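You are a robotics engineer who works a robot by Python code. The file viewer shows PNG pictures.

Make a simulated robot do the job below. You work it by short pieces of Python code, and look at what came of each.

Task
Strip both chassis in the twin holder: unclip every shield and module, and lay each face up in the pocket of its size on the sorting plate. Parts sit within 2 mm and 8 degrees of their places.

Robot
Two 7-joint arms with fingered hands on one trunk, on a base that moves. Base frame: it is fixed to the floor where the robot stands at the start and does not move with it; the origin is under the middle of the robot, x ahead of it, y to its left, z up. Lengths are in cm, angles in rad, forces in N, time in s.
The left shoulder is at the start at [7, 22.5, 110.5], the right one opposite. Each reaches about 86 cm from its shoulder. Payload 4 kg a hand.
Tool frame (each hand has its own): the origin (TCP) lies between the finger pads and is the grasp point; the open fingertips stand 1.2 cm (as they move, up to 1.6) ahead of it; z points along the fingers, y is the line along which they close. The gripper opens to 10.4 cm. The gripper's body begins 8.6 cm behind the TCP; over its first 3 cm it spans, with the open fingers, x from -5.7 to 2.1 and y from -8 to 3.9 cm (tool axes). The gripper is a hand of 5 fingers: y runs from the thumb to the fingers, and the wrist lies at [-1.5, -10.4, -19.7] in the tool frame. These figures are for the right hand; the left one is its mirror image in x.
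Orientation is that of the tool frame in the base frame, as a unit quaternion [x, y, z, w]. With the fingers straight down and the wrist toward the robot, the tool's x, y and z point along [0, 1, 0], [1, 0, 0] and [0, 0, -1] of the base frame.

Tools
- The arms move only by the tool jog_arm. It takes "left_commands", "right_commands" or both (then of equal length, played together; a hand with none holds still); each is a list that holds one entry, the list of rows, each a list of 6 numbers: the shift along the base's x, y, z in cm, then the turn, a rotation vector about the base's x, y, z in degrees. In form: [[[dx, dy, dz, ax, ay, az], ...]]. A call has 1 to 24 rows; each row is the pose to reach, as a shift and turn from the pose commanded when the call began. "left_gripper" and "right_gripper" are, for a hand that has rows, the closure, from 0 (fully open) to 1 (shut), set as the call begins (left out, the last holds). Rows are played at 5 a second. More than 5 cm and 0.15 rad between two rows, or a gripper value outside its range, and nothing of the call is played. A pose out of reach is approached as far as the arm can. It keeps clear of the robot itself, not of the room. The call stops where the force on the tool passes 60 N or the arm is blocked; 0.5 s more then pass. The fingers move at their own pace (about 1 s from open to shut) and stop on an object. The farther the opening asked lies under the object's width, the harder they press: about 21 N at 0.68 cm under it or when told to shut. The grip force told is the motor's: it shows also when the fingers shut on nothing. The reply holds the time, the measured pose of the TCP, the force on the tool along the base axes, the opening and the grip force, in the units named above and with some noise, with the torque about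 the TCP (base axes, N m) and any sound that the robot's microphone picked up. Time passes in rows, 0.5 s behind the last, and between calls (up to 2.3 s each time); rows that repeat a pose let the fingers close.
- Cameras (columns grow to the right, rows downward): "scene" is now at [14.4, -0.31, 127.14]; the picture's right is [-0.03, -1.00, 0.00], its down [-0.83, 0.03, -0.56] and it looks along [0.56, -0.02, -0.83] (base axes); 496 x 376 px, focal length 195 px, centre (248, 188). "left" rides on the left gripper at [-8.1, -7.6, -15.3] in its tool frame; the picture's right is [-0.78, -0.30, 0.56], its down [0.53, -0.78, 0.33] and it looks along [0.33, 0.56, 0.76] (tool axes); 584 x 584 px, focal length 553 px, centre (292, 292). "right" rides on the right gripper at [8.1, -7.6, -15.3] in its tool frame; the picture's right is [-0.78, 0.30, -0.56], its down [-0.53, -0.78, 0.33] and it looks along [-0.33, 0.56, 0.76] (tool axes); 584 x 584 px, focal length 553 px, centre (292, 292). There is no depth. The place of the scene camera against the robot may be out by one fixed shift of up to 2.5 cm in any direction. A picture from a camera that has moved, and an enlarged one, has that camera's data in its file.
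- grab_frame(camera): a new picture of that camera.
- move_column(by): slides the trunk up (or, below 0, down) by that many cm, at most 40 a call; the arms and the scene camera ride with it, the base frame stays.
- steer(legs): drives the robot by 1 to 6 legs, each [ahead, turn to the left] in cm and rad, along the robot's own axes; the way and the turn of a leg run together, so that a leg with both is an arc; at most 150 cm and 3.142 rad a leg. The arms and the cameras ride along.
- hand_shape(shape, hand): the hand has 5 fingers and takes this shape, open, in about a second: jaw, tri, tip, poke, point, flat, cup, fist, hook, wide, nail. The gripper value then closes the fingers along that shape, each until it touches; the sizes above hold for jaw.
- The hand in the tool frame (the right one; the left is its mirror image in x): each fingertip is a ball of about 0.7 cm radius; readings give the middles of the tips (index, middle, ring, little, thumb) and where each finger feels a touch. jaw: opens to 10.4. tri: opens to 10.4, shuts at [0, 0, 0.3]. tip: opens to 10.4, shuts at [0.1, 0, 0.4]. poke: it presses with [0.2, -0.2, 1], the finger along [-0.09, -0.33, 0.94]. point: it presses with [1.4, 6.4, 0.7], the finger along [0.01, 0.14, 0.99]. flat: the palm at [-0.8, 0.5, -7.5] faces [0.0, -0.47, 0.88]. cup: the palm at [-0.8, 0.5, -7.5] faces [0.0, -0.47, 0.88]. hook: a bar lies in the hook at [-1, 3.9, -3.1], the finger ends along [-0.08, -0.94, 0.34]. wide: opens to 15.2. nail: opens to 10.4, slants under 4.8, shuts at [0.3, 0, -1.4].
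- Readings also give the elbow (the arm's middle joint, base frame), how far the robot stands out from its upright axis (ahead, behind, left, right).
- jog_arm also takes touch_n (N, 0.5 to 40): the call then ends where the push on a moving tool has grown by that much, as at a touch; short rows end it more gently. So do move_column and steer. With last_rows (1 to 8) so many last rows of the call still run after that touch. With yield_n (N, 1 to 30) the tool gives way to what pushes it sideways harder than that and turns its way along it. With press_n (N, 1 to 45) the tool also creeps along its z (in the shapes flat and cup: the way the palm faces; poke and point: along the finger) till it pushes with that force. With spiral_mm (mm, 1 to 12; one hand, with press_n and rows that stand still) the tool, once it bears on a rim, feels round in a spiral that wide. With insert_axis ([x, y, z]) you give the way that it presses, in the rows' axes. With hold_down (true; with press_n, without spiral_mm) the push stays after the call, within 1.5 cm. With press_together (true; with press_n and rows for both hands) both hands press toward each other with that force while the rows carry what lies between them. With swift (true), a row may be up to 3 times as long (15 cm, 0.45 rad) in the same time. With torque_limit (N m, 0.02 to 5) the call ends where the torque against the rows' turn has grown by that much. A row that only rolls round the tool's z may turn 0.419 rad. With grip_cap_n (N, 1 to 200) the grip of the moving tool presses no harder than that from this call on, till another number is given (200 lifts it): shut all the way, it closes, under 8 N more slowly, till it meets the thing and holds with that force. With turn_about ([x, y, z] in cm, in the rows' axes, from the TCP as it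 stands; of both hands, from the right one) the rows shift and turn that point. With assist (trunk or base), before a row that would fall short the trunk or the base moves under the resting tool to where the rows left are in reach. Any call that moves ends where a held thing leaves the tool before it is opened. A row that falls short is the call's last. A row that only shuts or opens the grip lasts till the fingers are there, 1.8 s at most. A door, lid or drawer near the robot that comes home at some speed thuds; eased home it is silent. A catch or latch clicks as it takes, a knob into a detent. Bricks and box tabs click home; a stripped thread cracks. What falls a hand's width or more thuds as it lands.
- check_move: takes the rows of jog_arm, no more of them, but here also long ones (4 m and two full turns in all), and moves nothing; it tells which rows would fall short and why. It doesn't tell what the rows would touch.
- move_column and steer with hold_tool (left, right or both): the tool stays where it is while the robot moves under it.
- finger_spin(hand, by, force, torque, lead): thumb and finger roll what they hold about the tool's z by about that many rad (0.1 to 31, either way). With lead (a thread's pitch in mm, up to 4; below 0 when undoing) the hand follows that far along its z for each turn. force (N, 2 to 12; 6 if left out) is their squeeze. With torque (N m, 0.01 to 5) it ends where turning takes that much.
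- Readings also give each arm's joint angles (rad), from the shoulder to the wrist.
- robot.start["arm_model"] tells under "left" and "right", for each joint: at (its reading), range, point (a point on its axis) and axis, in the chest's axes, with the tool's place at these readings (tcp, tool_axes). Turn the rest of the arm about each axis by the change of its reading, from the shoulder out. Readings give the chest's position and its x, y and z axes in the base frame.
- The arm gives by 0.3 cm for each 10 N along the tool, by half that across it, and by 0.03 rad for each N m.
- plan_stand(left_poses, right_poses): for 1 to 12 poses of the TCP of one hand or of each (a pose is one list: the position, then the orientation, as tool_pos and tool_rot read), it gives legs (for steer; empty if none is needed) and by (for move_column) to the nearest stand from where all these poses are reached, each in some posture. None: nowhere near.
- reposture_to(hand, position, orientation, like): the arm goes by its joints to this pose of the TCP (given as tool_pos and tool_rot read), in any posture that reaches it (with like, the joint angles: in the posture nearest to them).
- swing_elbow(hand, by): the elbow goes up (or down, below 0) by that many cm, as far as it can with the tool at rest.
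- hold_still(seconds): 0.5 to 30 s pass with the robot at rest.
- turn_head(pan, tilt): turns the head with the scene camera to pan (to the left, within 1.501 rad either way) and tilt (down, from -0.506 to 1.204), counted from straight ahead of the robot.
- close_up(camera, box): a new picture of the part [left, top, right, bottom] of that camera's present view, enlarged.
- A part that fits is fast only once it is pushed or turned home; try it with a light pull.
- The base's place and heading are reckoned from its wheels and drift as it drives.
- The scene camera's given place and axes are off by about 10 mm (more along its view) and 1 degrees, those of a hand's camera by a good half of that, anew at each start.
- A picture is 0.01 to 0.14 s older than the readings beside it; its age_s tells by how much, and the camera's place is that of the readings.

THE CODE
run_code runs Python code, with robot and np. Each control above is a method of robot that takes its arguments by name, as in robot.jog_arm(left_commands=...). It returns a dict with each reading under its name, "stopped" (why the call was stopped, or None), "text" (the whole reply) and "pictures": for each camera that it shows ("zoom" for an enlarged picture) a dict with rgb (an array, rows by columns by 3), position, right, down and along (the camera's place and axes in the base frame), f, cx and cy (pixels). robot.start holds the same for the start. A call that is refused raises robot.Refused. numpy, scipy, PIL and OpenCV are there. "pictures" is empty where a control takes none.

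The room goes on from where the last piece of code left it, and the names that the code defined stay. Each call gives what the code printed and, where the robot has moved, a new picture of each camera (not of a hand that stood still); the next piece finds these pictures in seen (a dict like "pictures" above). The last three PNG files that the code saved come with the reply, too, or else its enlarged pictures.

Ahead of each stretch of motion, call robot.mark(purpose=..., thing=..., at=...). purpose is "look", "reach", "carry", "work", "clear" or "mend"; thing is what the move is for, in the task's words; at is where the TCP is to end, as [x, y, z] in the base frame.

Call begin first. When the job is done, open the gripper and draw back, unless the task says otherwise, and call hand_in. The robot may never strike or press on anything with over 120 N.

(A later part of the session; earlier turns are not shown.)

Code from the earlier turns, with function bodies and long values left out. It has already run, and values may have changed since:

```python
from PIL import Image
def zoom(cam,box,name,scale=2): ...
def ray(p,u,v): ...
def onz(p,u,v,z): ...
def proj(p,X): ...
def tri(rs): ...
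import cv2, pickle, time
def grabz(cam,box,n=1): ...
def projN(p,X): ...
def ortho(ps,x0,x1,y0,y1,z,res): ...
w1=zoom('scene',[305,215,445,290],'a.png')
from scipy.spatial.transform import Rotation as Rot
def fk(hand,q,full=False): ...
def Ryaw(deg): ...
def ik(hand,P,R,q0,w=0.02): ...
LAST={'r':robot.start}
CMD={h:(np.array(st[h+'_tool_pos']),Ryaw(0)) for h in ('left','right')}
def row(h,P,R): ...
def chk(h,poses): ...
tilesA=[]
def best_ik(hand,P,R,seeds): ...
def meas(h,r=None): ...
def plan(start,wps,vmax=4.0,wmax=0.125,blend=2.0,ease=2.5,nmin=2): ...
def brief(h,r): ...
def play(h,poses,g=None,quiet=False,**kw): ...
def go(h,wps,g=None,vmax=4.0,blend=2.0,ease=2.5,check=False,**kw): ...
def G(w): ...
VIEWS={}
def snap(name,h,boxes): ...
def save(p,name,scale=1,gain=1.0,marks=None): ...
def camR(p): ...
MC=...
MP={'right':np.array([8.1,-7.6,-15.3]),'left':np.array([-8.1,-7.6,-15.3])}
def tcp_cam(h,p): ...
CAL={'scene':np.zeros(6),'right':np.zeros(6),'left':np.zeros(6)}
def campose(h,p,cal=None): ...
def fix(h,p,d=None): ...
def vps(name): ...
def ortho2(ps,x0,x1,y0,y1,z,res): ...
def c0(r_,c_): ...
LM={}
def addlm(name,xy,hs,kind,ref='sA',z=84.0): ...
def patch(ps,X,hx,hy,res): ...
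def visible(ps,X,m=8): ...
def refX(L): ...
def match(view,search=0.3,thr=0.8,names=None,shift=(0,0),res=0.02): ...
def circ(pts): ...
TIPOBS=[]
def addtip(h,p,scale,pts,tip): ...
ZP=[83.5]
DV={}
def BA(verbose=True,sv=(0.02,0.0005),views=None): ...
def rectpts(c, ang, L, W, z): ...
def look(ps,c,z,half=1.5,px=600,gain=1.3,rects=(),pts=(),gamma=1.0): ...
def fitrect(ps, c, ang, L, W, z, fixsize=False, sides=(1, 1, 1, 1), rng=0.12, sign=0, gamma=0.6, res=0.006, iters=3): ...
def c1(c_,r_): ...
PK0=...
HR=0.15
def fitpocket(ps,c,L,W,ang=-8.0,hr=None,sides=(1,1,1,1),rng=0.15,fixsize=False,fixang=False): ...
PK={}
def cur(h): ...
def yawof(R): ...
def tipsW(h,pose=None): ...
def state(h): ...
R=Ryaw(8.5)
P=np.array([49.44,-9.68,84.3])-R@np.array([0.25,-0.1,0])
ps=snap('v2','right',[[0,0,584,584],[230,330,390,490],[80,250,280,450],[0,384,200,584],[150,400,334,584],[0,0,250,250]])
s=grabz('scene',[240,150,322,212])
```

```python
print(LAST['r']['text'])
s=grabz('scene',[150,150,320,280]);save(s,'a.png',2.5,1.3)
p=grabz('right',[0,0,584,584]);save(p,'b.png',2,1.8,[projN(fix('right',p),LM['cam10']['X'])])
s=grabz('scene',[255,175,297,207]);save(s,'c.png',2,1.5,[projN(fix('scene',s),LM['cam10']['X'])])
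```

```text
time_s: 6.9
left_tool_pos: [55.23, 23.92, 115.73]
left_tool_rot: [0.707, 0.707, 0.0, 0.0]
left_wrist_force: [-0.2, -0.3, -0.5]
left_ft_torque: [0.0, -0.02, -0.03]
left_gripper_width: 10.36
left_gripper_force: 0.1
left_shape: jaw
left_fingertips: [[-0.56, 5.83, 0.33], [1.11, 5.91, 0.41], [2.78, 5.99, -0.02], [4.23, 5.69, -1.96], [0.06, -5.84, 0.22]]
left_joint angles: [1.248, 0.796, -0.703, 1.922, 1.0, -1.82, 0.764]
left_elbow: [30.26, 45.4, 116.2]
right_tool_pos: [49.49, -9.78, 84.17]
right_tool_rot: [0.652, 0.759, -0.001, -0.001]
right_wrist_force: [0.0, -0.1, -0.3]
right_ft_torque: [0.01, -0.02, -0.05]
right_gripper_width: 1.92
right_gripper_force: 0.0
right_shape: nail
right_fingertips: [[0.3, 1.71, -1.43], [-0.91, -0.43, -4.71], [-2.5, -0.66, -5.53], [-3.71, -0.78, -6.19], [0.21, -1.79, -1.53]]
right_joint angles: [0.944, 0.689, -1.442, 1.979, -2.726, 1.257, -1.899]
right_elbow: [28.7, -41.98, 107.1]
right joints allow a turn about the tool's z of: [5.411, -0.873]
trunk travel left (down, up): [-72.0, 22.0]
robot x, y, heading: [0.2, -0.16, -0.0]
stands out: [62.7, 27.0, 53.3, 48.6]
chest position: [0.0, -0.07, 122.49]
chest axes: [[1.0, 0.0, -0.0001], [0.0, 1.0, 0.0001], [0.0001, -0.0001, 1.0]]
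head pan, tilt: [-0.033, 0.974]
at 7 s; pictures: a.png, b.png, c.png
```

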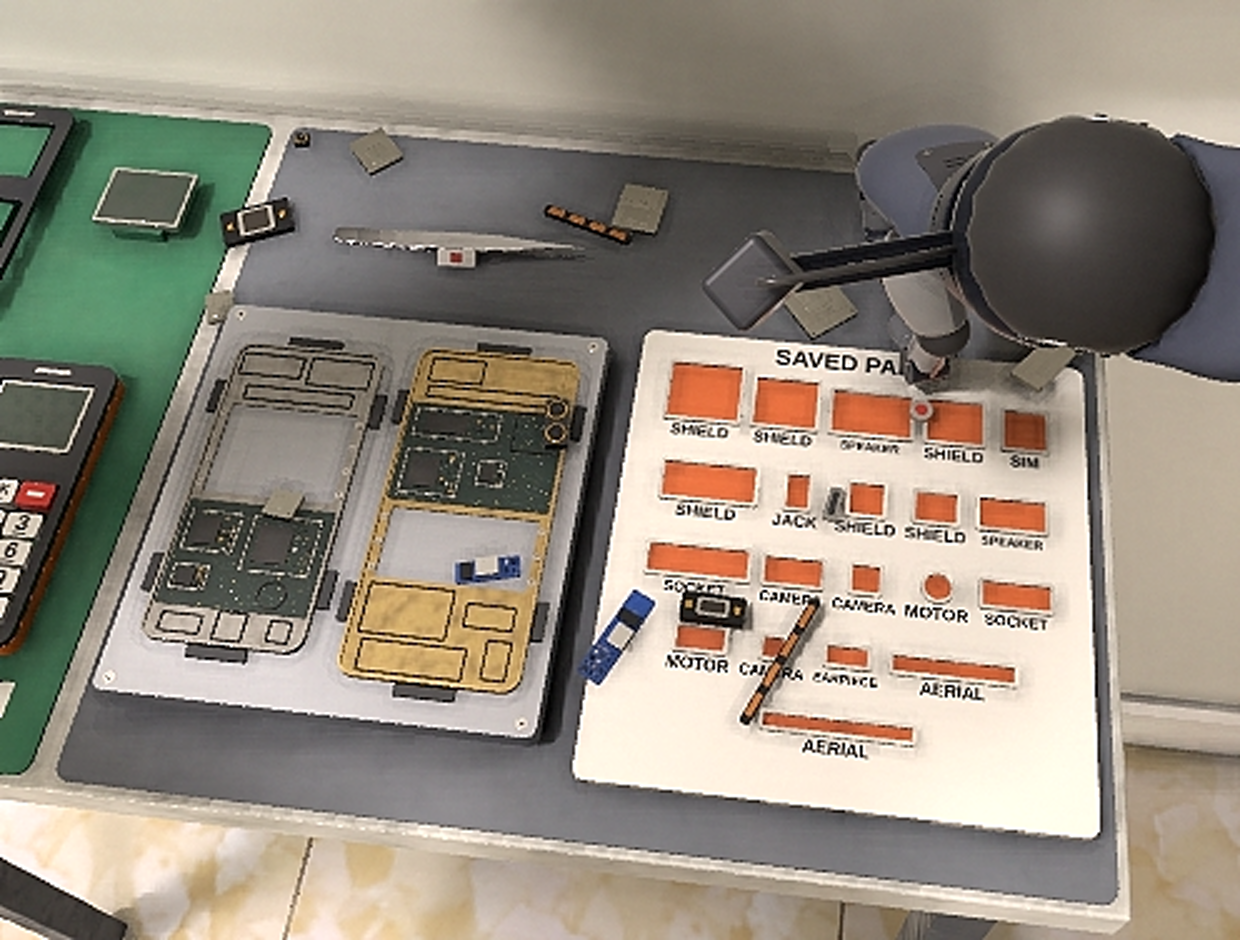

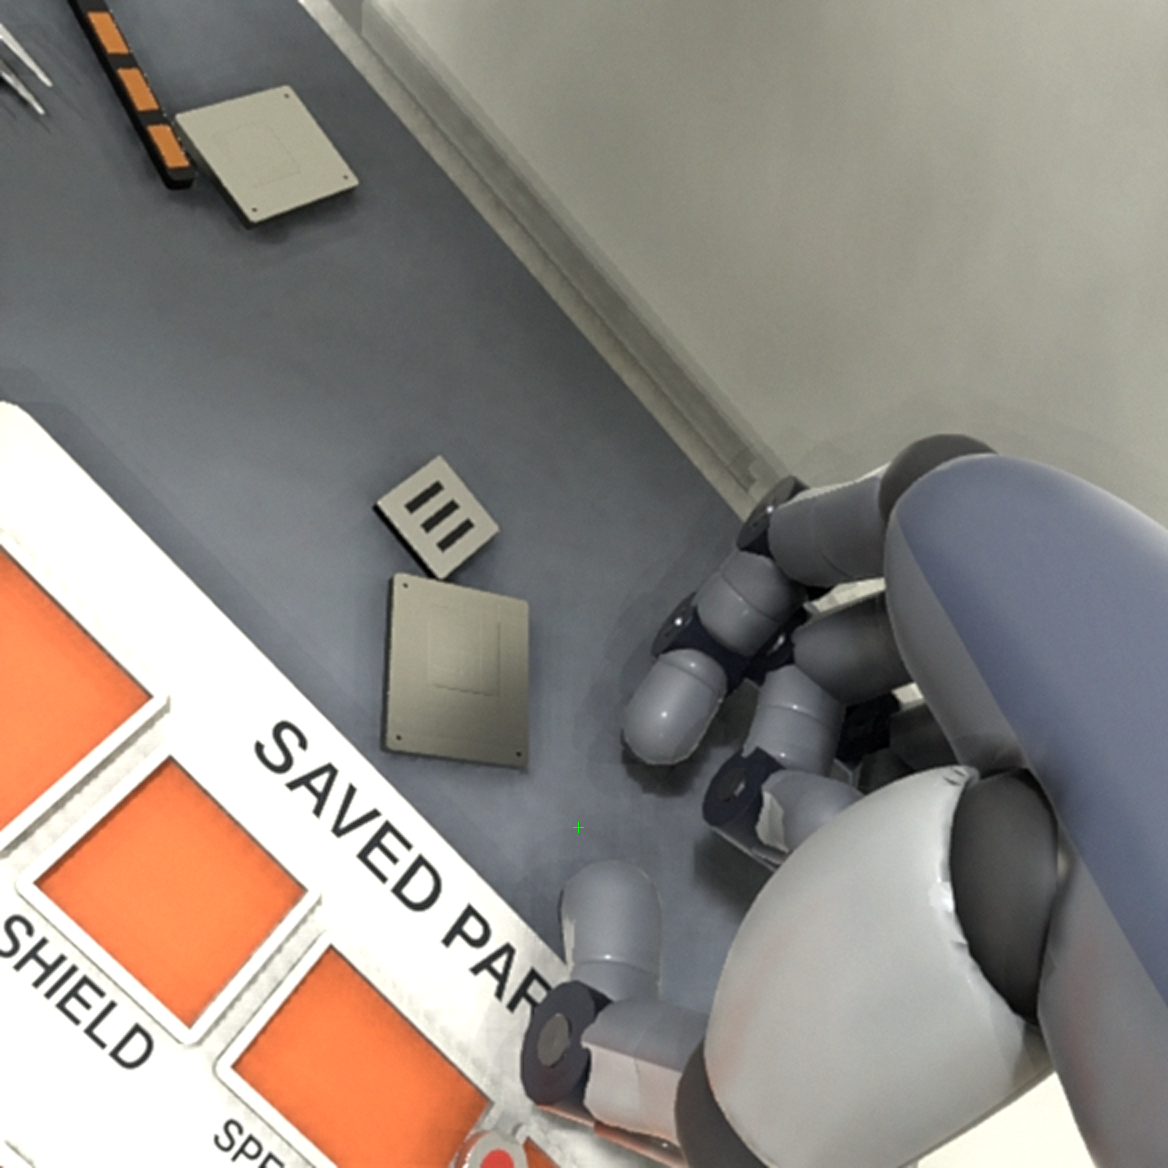

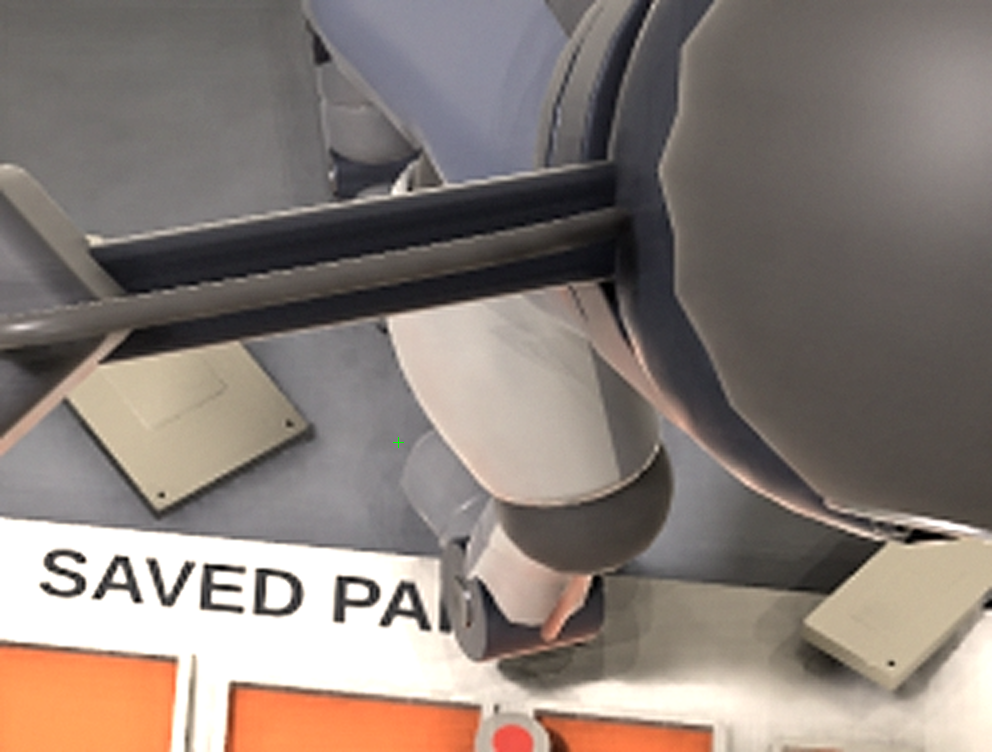

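```python
def mosaic(cam,box,nx,ny,sc=1.0):
    x0,y0,x1,y1=box;W=(x1-x0)/nx;H=(y1-y0)/ny;rows=[]
    for j in range(ny):
        rows.append(np.hstack([cv2.resize(grabz(cam,[int(x0+i*W),int(y0+j*H),int(x0+(i+1)*W),int(y0+(j+1)*H)])['rgb'],(int(496*sc),int(376*sc))) for i in range(nx)]))
    return np.vstack(rows)
save(mosaic('scene',[248,188,496,376],3,3),'a.png')
save(mosaic('scene',[0,150,248,338],3,3),'b.png')
save(grabz('left',[380,300,584,584]),'c.png',1.3)
```

```text
at 7 s; pictures: a.png, b.png, c.png
```

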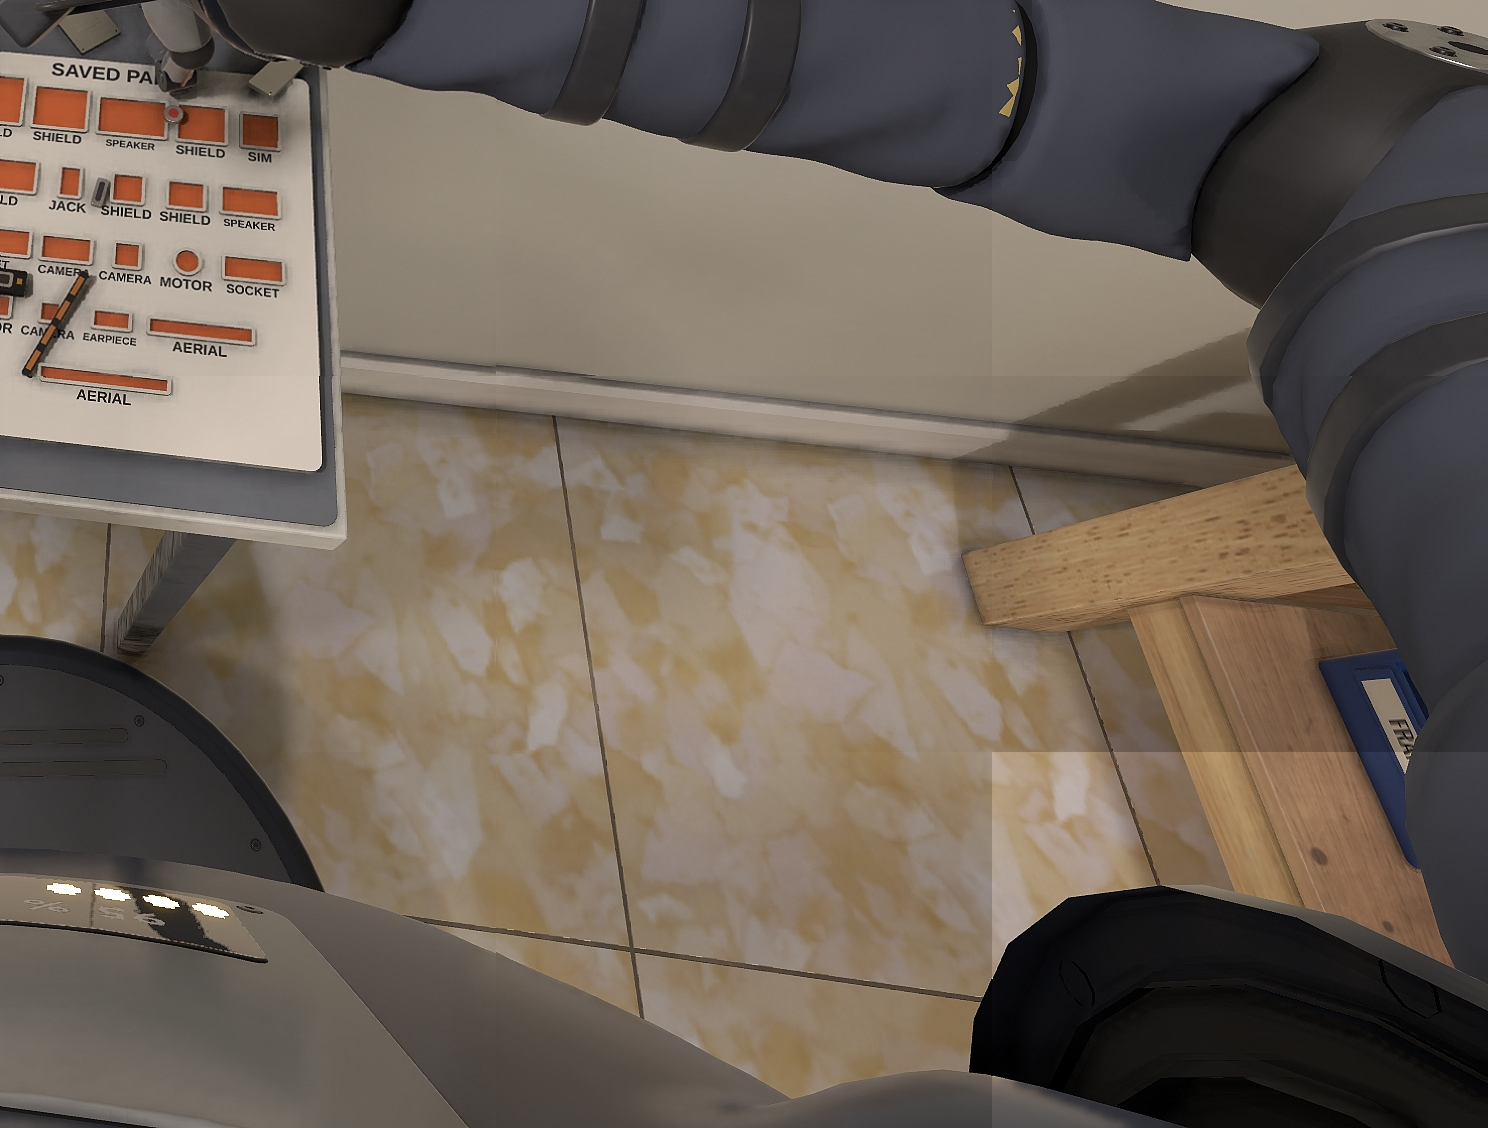

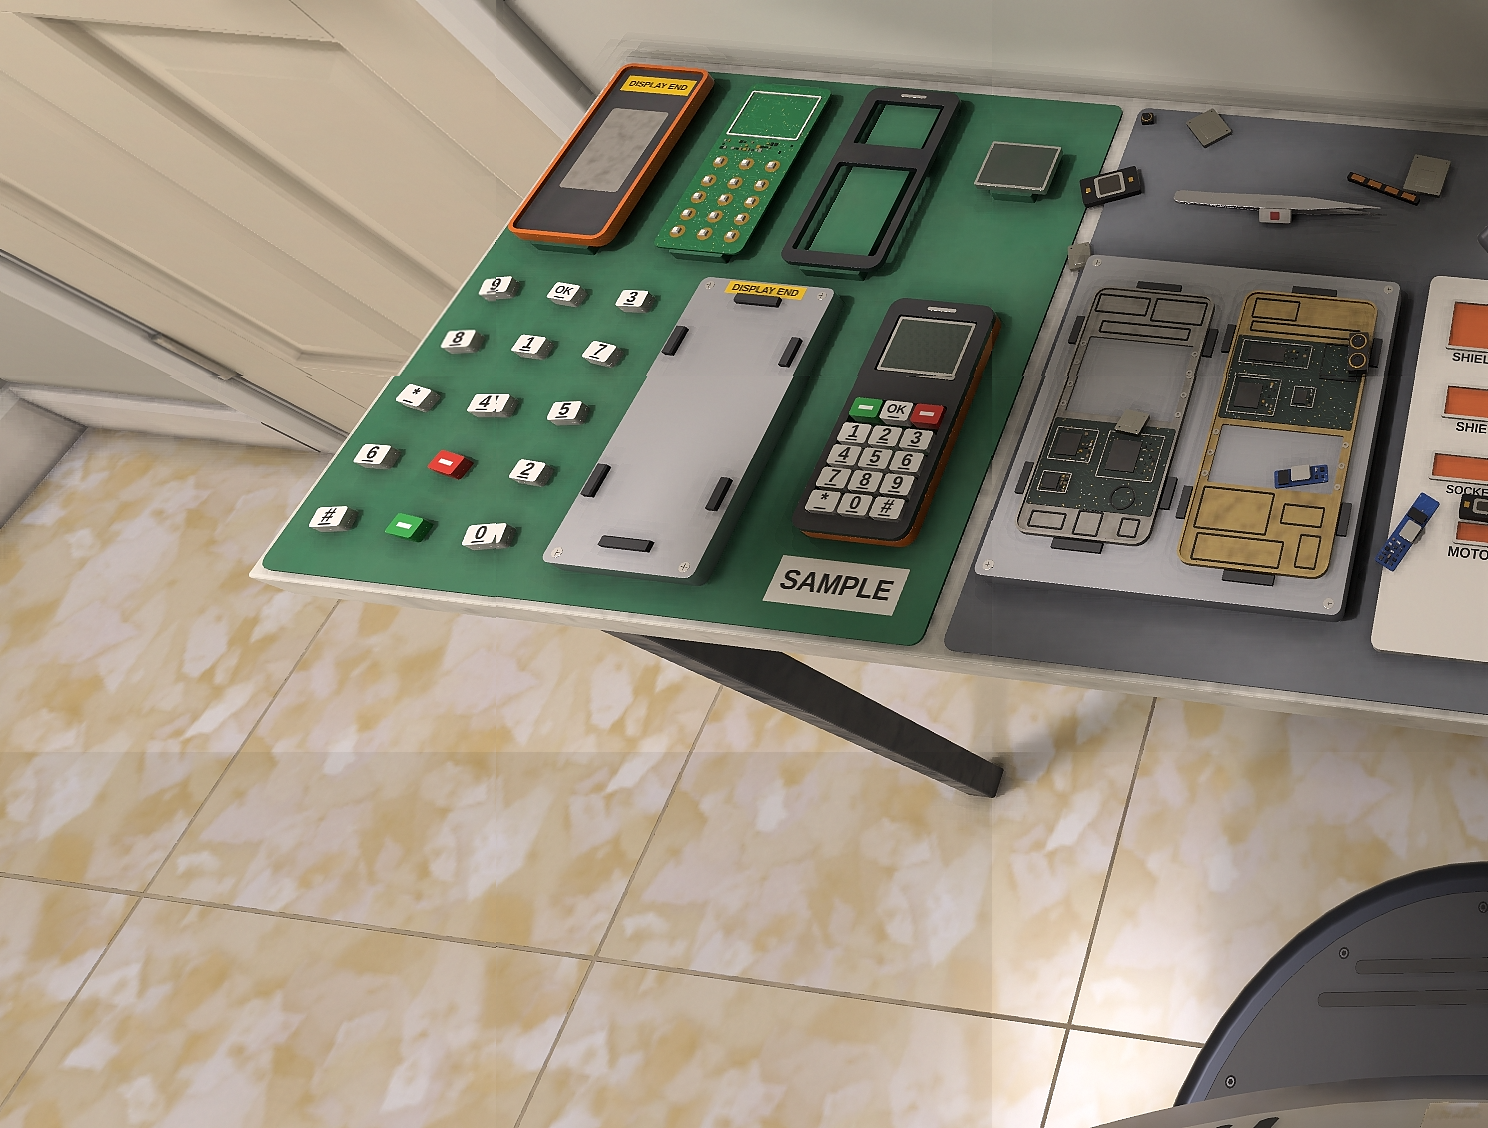

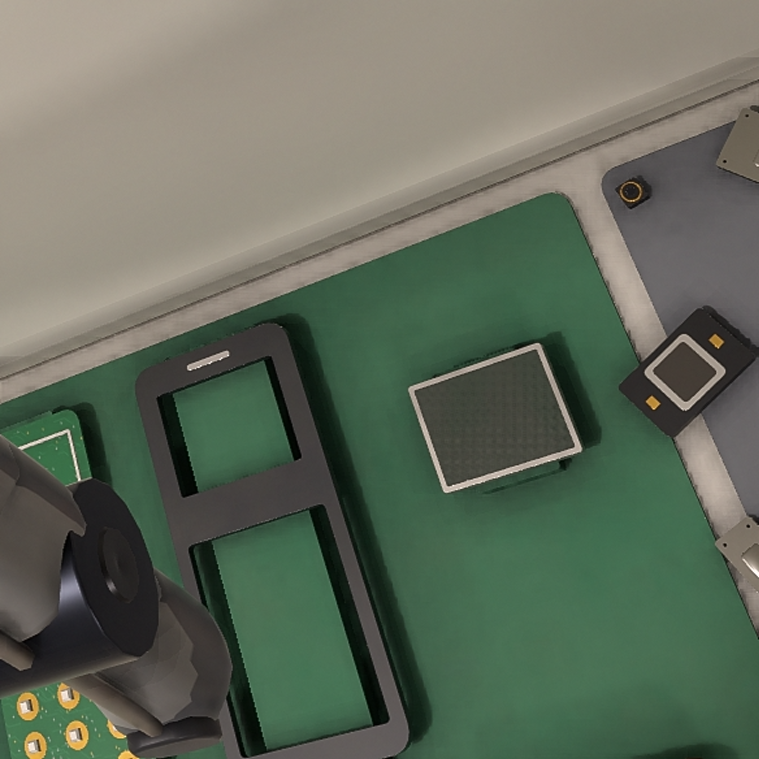

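```python
robot.mark(purpose='mend',thing='camera module',at=[46,-9.5,92])
P0=CMD['right'][0]
r=go('right',[(P0+[0,0,3],Ryaw(8.5)),([46,-9.5,92],Ryaw(3))],vmax=3)
state('right')
ps=snap('v3','right',[[0,0,584,584],[230,330,390,490],[80,200,280,400],[0,384,200,584],[150,400,334,584],[0,150,200,350]])
save(grabz('scene',[235,150,325,218]),'a.png',2,1.3)
```

```text
t 8.6 stop None P [45.95 -9.43 92.17] cmd-err [-0.05  0.07  0.17] rot-err [ 0.    0.   -0.08] F [0.1, -0.2, 0.1] w 1.92 gf 0.1 tips [0.3, 1.71, -1.43] [0.21, -1.79, -1.53] q [1.018, 0.689, -1.356, 2.21, -2.632, 1.566, -1.785]
   | right joints allow a turn about the tool's z of: [5.061, -1.047]
true P [46.102 -9.709 92.218] yaw 2.87 err [ 0.102 -0.209  0.218] [-0.03 -0.02 -0.13]
at 9 s; pictures: scene, right, a.png
```

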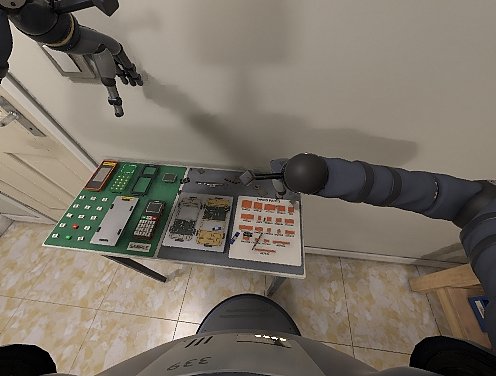

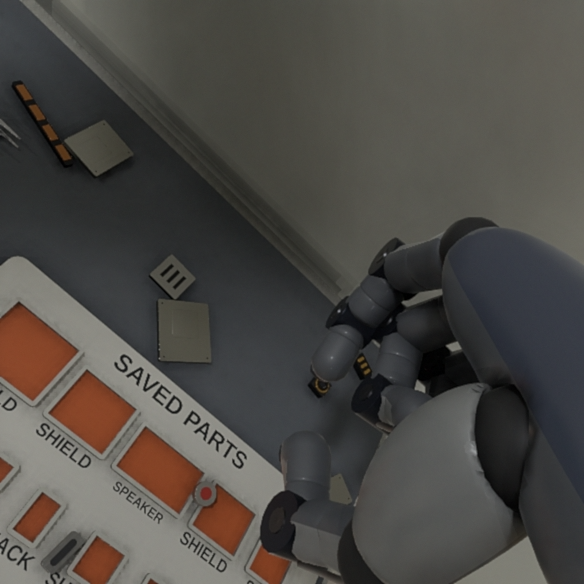

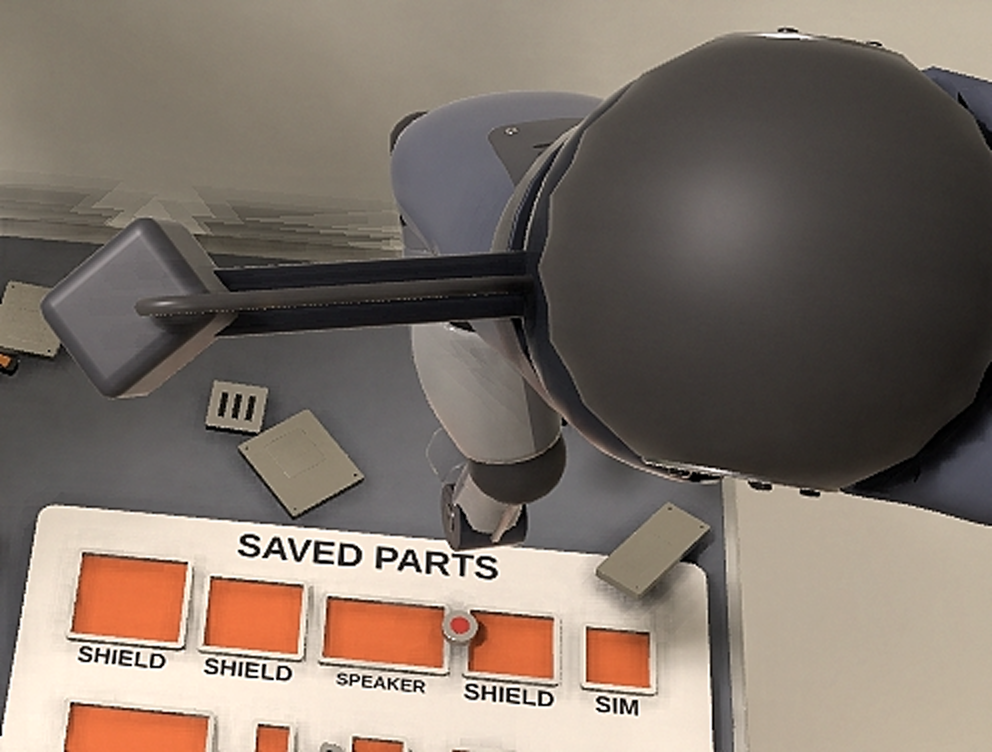

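```python
LM['cam10']['alive']=False
print(match('v3',0.3))
BA()
X=onz(vps('v3')[0],319,385,LM['cam10']['X'][2]);print(X)
VIEWS['v3']['ps'].append(grabz('right',[285,335,385,435]))
save(look(vps('v3'),X,X[2],2,900,gamma=.6),'a.png')
for n in ('cam10','sim','sh9a','t35','jack'):print(n,LM[n]['X'])
```

```text
{'t2': [0.098, -0.182, 0.98], 't3': [0.094, -0.178, 0.98], 't4': [0.09, -0.177, 0.93], 't5': [0.089, -0.176, 0.93], 't6': [0.086, -0.17, 0.94], 't7': [0.084, -0.168, 0.97], 't12': [0.102, -0.175, 0.98], 't35': [0.087, -0.186, 0.98], 't36': [0.085, -0.183, 0.99], 't37': [0.084, -0.18, 0.99], 't38': [0.082, -0.179, 0.99], 't39': [0.077, -0.175, 0.99], 'sim': [0.091, -0.198, 0.99], 'jack': [0.06, -0.173, 0.98], 'mot13': [0.084, -0.167, 0.98], 'aer6a': [0.095, -0.201, 0.97], 'aer6b': [0.102, -0.206, 0.96], 'sh9a': [0.08, -0.192, 0.89], 'sh9b': [0.085, -0.188, 0.97], 'sh9c': [0.079, -0.187, 0.91], 'sh7a': [0.081, -0.209, 0.88], 'sh7b': [0.083, -0.214, 0.88], 'sh7c': [0.089, -0.203, 0.96], 'sh12a': [0.06, -0.159, 0.89]}
scene [1.511 0.206 0.465] [ 0.4   -1.323 -0.652] sd [0.214 0.103 0.228] [0.088 0.164 0.213]
right [-0.227 -0.589 -0.599] [ 0.461 -0.119 -0.499] sd [0.047 0.094 0.233] [0.193 0.097 0.193]
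left [-0.047  0.325 -0.337] [-0.372  0.184  0.272] sd [0.356 0.372 0.325] [0.468 0.441 0.549]
plate z 84.77945704831211 0.19655052293313194 tip res [-0.015 -0.069  0.007  0.041]
v1 18 rms 0.0035 [-0.004 -0.021 -0.023] [-0.011  0.013 -0.011]
sA 64 rms 0.0047 [-0.001  0.007  0.014] [ 0.003 -0.021  0.005]
sB 64 rms 0.0049 [ 0.001 -0.007 -0.014] [-0.002  0.021 -0.004]
rA 2 rms 0.0049 [ 0.021 -0.013  0.   ] [-0.019 -0.029  0.004]
lA 2 rms 0.0025 [-0.001  0.     0.   ] [ 0.     0.001 -0.   ]
v2 13 rms 0.0042 [ 0.041 -0.04   0.015] [-0.022 -0.029 -0.027]
v3 24 rms 0.0039 [-0.058  0.074  0.008] [0.051 0.045 0.033]
bad []
[ 51.97  -14.097  84.768]
cam10 [49.146 -9.379 84.768]
sim [52.258 -4.457 84.558]
sh9a [50.629 -4.726 84.569]
t35 [46.981 -5.139 84.78 ]
jack [ 54.819 -16.307  84.743]
at 9 s; pictures: a.png
```

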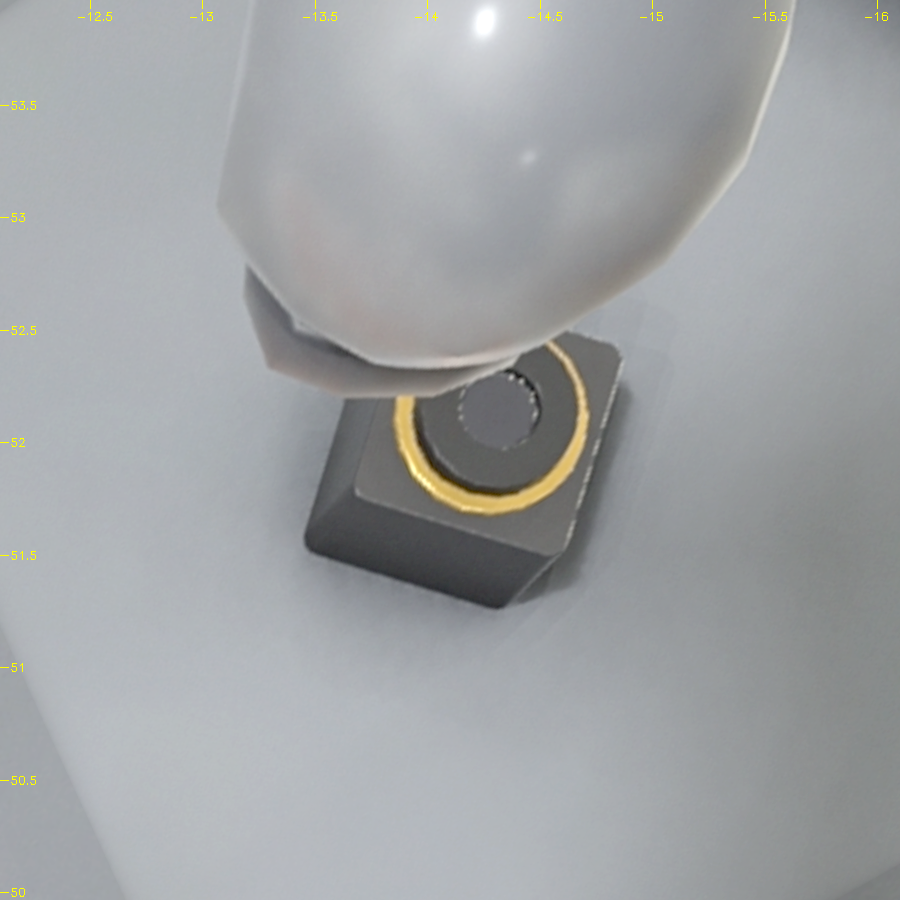

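```python
BA(sv=(0.1,0.0015))
def truepose(name):
    v=VIEWS[name];h=v['h'];o,R=campose(h,v['ps'][0]);d=DV.get(name,np.zeros(6))
    o=o+d[:3];R=Rot.from_rotvec(d[3:]).as_matrix()@R
    c=CAL[h];Rt=R@(MC[h]@Rot.from_rotvec(c[3:]).as_matrix()).T
    return o-Rt@(MP[h]+MC[h]@c[:3]),Rt
cm={'v1':[49.0,-9.52,92.52],'v2':[49.576,-9.913,84.3],'v3':[46,-9.5,92]}
for n in ('v1','v2','v3'):
    v=VIEWS[n];c=np.array(cm[n])
    print(n,'reading',v['P']-c,'camgiven',tcp_cam('right',v['ps'][0])[0]-c,'fk',fk('right',np.array(v['r']['right_joint angles']))[0]+v['r']['chest position']-c,'visual',truepose(n)[0]-c, v['ps'][0]['age_s'],v['r']['chest position'])
print(seen['right']['position'],seen['right']['age_s'],VIEWS['v3']['ps'][0]['position'])
```

```text
scene [1.161 0.079 0.433] [ 0.321 -0.996 -0.29 ] sd [0.305 0.173 0.305] [0.146 0.264 0.342]
right [-0.262 -0.723 -0.585] [ 0.093  0.042 -0.193] sd [0.068 0.112 0.268] [0.267 0.198 0.317]
left [-0.093  0.212 -0.33 ] [-0.193  0.16   0.292] sd [0.374 0.386 0.341] [0.487 0.453 0.552]
plate z 84.77876717963609 0.2746504660329973 tip res [-0.022 -0.064  0.02   0.058]
v1 18 rms 0.0015 [ 0.005 -0.033 -0.029] [ 0.005  0.002 -0.008]
sA 64 rms 0.0046 [-0.016  0.003  0.004] [-0.002 -0.029  0.005]
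sB 64 rms 0.0047 [ 0.017 -0.011 -0.007] [0.007 0.027 0.001]
rA 2 rms 0.0018 [ 0.027 -0.021 -0.022] [-0.008 -0.008  0.009]
lA 2 rms 0.0030 [-0.013  0.003  0.009] [ 0.002  0.006 -0.003]
v2 13 rms 0.0015 [ 0.042 -0.058  0.019] [-0.009 -0.021 -0.054]
v3 24 rms 0.0020 [-0.062  0.117  0.025] [0.009 0.028 0.047]
bad []
v1 reading [-0.15  0.14  0.03] camgiven [ 0.001 -0.     0.007] fk [-0.077  0.002 -0.043] visual [ 0.004 -0.034 -0.023] 0.049 [0.0, -0.05, 122.49]
v2 reading [-0.086  0.133 -0.13 ] camgiven [-0.022 -0.004  0.045] fk [-0.137 -0.038 -0.052] visual [ 0.018 -0.072  0.069] 0.055 [0.0, -0.07, 122.49]
v3 reading [-0.05  0.07  0.17] camgiven [ 0.102 -0.209  0.218] fk [-0.108 -0.076  0.181] visual [ 0.039 -0.083  0.238] 0.045 [0.0, -0.07, 122.49]
[ 38.1   -1.99 107.51] 0.045 [ 38.1   -1.99 107.51]
at 9 s; pictures: none, as the robot has not moved
```

```python
def vps(name):
    v=VIEWS[name];d=DV.get(name,np.zeros(6));out=[]
    for p in v['ps']:
        o,R=campose(v['h'],p);o=o+d[:3];R=Rot.from_rotvec(d[3:]).as_matrix()@R
        q=dict(p);q['position']=o;q['right'],q['down'],q['along']=R[:,0],R[:,1],R[:,2];out.append(q)
    return out
def camtool(h,p):
    c=CAL[h];R=MC[h]@Rot.from_rotvec(c[3:]).as_matrix();q=dict(p)
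    q['position']=MP[h]+MC[h]@c[:3];q['right'],q['down'],q['along']=R[:,0],R[:,1],R[:,2];return q
def onplane(p,u,v,n,d):
    o,r_=ray(p,u,v);n=np.array(n,float);return o+r_*(d-o@n)/(r_@n)
nW=np.array([np.cos(np.radians(-7.9)),np.sin(np.radians(-7.9)),0])
w=fix('scene',w1)
a=onz(w,100/2,348/2,0);b=onz(w,880/2,431/2,0);print('skirting foot',a@nW,b@nW)
d=a@nW;t=onplane(w,100/2,297/2,nW,d);print('top front',t, 'wall',onz(w,100/2,290/2,t[2])@nW)
sA=vps('sA')
for nm,(c_,r_) in {'mat back':(700,176),'table back':(700,160),'cam1':(172,122),'sh2':(268,148),'jack':(1066,273),'sh7':(601,248)}.items():
    X=np.r_[c0(r_,c_),84];u=projN(tilesA[0],X);Y=onz(sA[0],u[0],u[1],ZP[0]-0.45 if 'back' in nm else ZP[0]-0.1);print(nm,Y,Y@nW)
pt=camtool('right',VIEWS['v2']['ps'][0])
for nm,(u,v),x in (('DIP',(337,315),1.1),('PIP',(381,259),1.4),('MCP',(467,232),1.0),('thumb IP',(276,520),1.1),('mid DIP',(367,395),-0.2),('mid PIP',(388,325),-0.2)):
    print(nm,onplane(pt,u,v,[1,0,0],x))
save(look(vps('v1'),[58,-2],ZP[0]-0.55,5,900,gamma=.7),'a.png')
save(look(vps('rA'),[55,-19],ZP[0]-0.55,5,900,gamma=.7),'b.png')
```

```text
skirting foot 58.821655718277846 59.19817177446367
top front [ 53.373 -43.33   12.501] wall 59.434826673896936
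mat back [58.905 -2.044 84.329] 58.6273670248518
table back [59.543 -2.035 84.329] 59.25770089568349
cam1 [60.638 18.831 84.679] 57.47475281123658
sh2 [59.612 15.007 84.679] 56.98381291008508
jack [ 54.755 -16.39   84.679] 56.488360612219246
sh7 [55.683  1.808 84.679] 54.90637179721914
DIP [ 1.1    2.783 -2.269]
PIP [ 1.4    4.018 -4.387]
MCP [ 1.     3.718 -7.524]
thumb IP [ 1.1   -4.086 -2.465]
mid DIP [-0.2    0.215 -3.226]
mid PIP [-0.2    2.796 -3.402]
at 9 s; pictures: a.png, b.png
```

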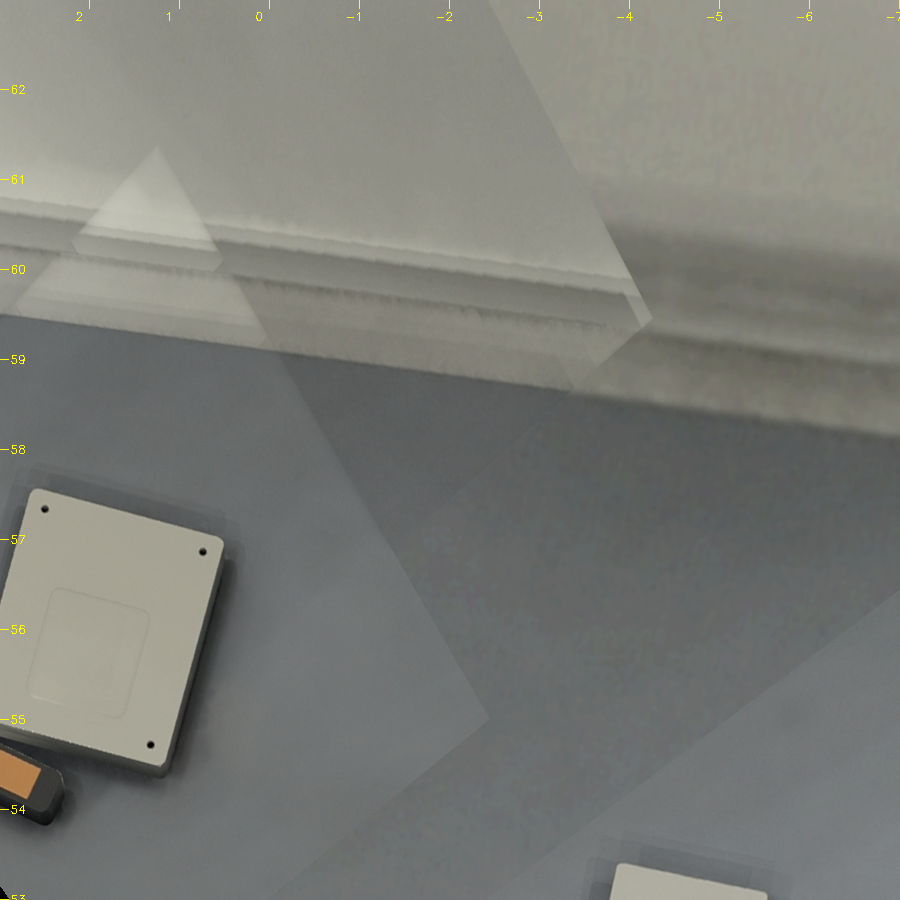

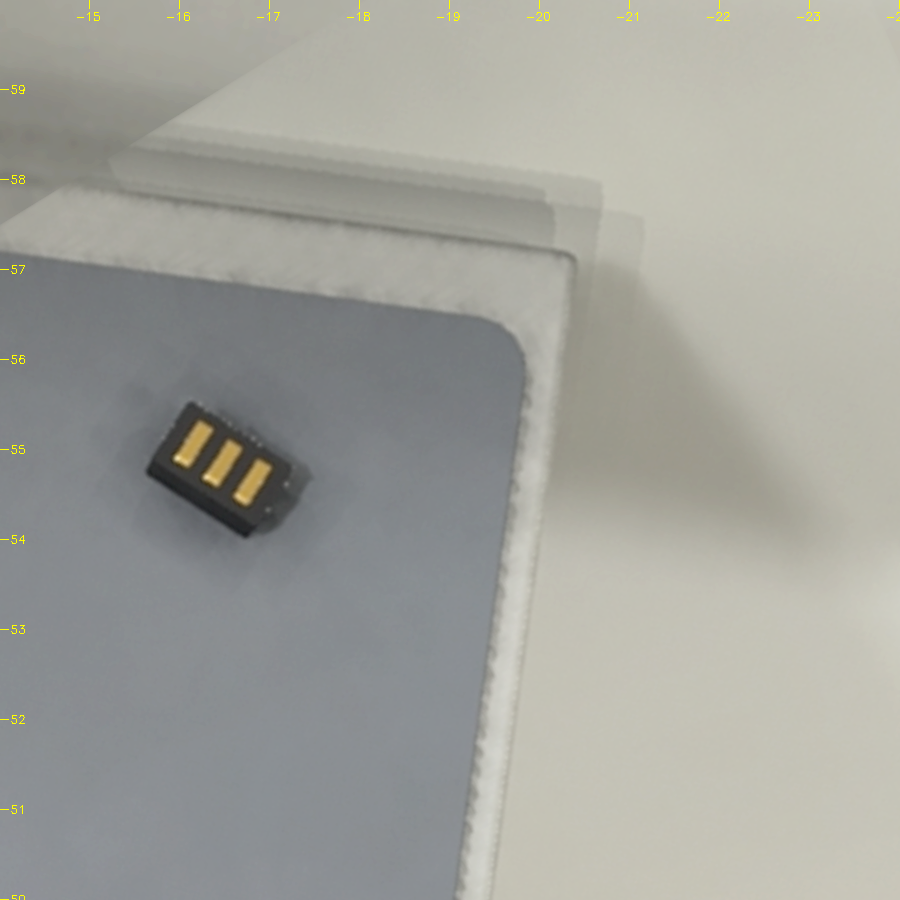

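```python
X=onz(vps('v3')[0],*projN(fix('right',VIEWS['v3']['ps'][0]),[52.13,-14.28,84.768]),LM['cam10']['X'][2]);print(X)
R=Ryaw(-18.3);P=np.array([X[0],X[1],84.7])-R@np.array([0.27,-0.04,0])
robot.mark(purpose='reach',thing='camera module',at=[float(P[0]),float(P[1]),83.6])
r=go('right',[(P+[-.3,0,3.5],R),(P,R)],vmax=3,blend=3)
state('right')
STD=[[0,0,584,584],[240,320,390,470],[60,250,280,470],[0,384,200,584],[150,400,334,584],[0,100,240,340]]
ps=snap('v4','right',STD)
print(match('v4',0.35))
save(ps[1],'a.png',1.5,1.5)
```

```text
[ 52.077 -14.157  84.768]
t 10.3 stop None P [ 51.89 -14.4   84.71] cmd-err [-0.14   0.026  0.01 ] rot-err [0.19 0.13 0.07] F [0.0, 0.4, -0.4] w 1.92 gf 0.1 tips [0.3, 1.71, -1.43] [0.21, -1.79, -1.53] q [0.925, 0.654, -1.368, 1.911, -2.758, 1.522, -1.585]
   | right joints allow a turn about the tool's z of: [5.061, -1.222]
true P [ 52.093 -14.532  84.741] yaw -18.22 err [ 0.062 -0.106  0.041] [0.07 0.09 0.08]
{'sh9b': [0.281, -0.238, 0.86], 'sh9c': [0.113, 0.015, 0.86]}
at 10 s; pictures: scene, right, a.png
```

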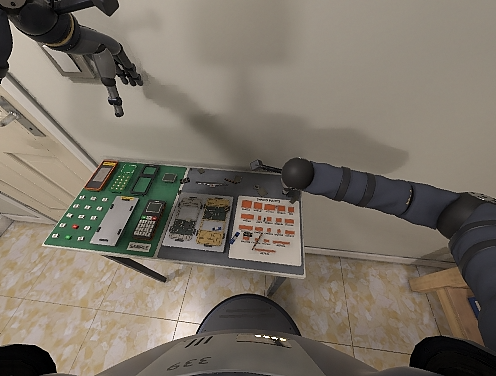

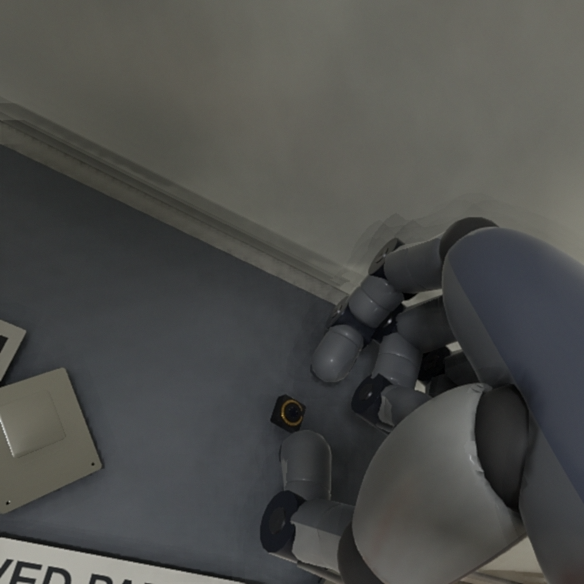

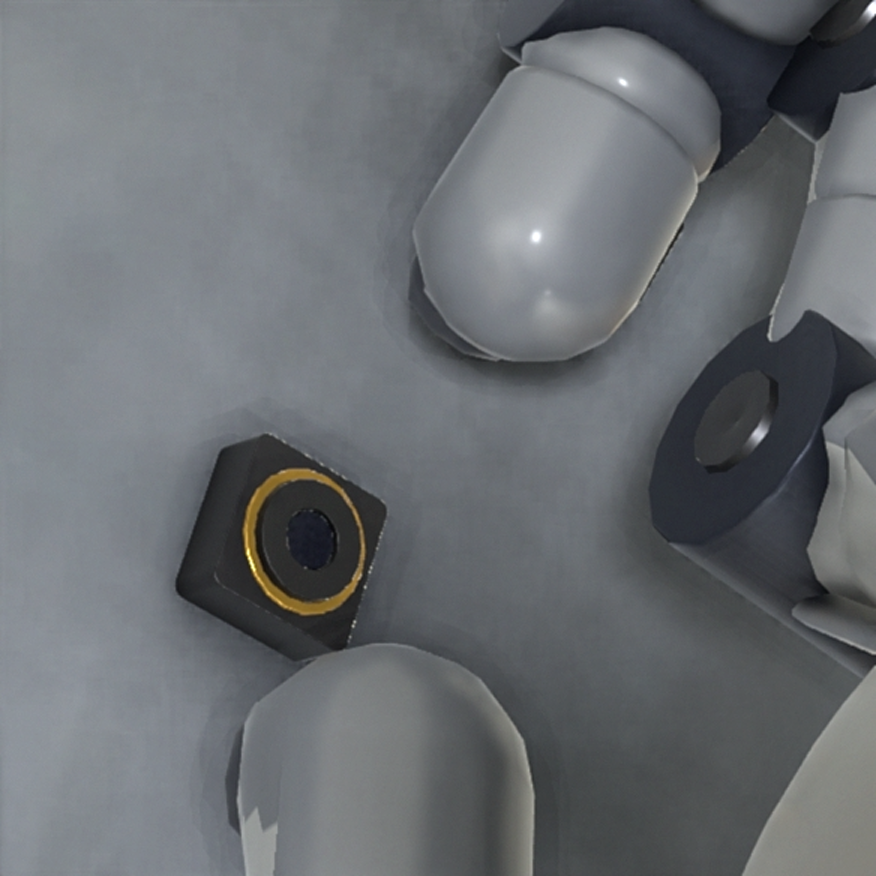

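```python
for n_ in ('sh9b','sh9c'): LM[n_]['obs'].pop('v4',None)
pt=camtool('right',ps[1])
t=onplane(pt,304/1.5,541/1.5,[0,0,1],84.74-84.77);print('part in tool',t)
P0,R=CMD['right']
d=R@np.array([t[0]-0.27,t[1]+0.04,0]);print(d)
P1=P0+d
r=play('right',[(P1+[0,0,-.45],R),(P1+[0,0,-.8],R)]+[(P1+[0,0,-.8-.15*k],R) for k in range(1,7)],touch_n=2.0)
state('right')
ps=snap('v5','right',STD)
save(ps[1],'a.png',1.5,1.5)
```

```text
part in tool [ 0.343 -0.072 -0.03 ]
[-0.008  0.08   0.   ]
t 12.3 stop stopped in row 8 (right hand): the force on the tool changed by as much as was asked; the commanded pose now lies on the row's line, as far along as the tool got P [ 52.01 -14.27  83.47] cmd-err [-0.013  0.076  0.47 ] rot-err [0.25 0.04 0.07] F [0.0, 0.0, 0.8] w 1.91 gf 0.1 tips [0.3, 1.71, -1.43] [0.21, -1.79, -1.53] q [0.909, 0.646, -1.382, 1.888, -2.779, 1.499, -1.576]
   | right_touch: [[0.58, 1.32, -0.75], -, -, -, -]
   | right joints allow a turn about the tool's z of: [5.061, -1.222]
   | stopped in row 8 (right hand): the force on the tool changed by as much as was asked; the commanded pose now lies on the row's line, as far along as the tool got
true P [ 52.04  -14.372  83.597] yaw -18.22 err [ 0.017 -0.026  0.597] [0.1  0.06 0.08]
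at 12 s; pictures: scene, right, a.png
```

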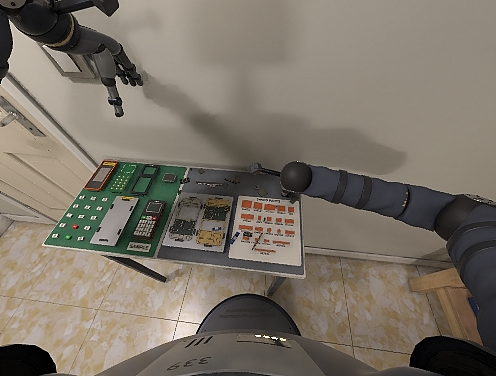

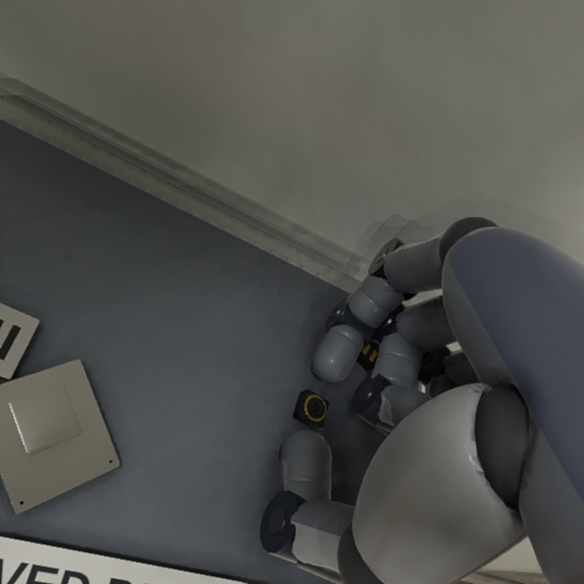

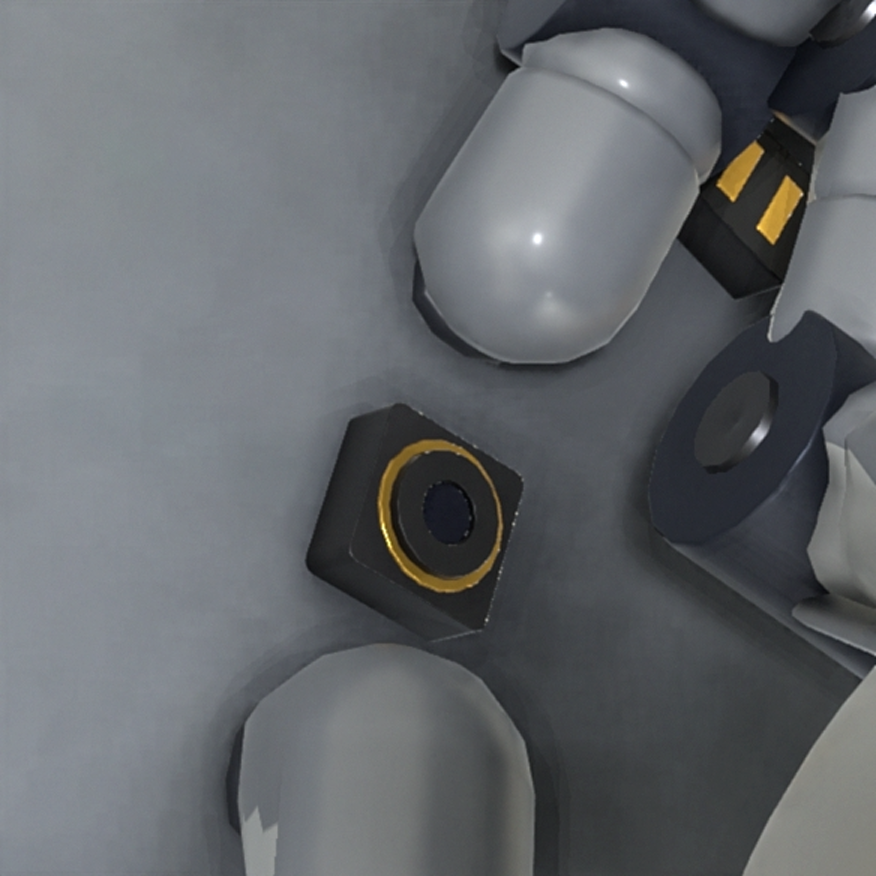

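```python
CMD['right']=(np.array([P1[0],P1[1],83.55]),R)
r=play('right',[CMD['right']]*5,g=1.0,press_n=3,grip_cap_n=5)
Pp,Rp=state('right')
ps=snap('v6','right',STD[:2])
save(ps[1],'a.png',1.5,1.5)
```

```text
t 14.9 stop None P [ 52.03 -14.24  83.49] cmd-err [ 0.007  0.106 -0.06 ] rot-err [ 0.29 -0.21  0.07] F [2.7, 0.1, 3.1] w 0.54 gf 5.5 tips [0.4, 0.99, -1.48] [0.37, -1.24, -1.53] q [0.909, 0.648, -1.382, 1.888, -2.78, 1.497, -1.574]
   | left_mean force: [-0.1, -0.07, -0.07]
   | right_mean force: [2.05, 0.1, 3.04]
   | right_touch: [[0.29, 0.68, -0.95], -, -, -, [0.16, -0.67, -1.1]]
   | right joints allow a turn about the tool's z of: [5.061, -1.222]
true P [ 52.06  -14.331  83.619] yaw -18.22 err [0.037 0.015 0.069] [ 0.14 -0.05  0.08]
at 15 s; pictures: scene, right, a.png
```

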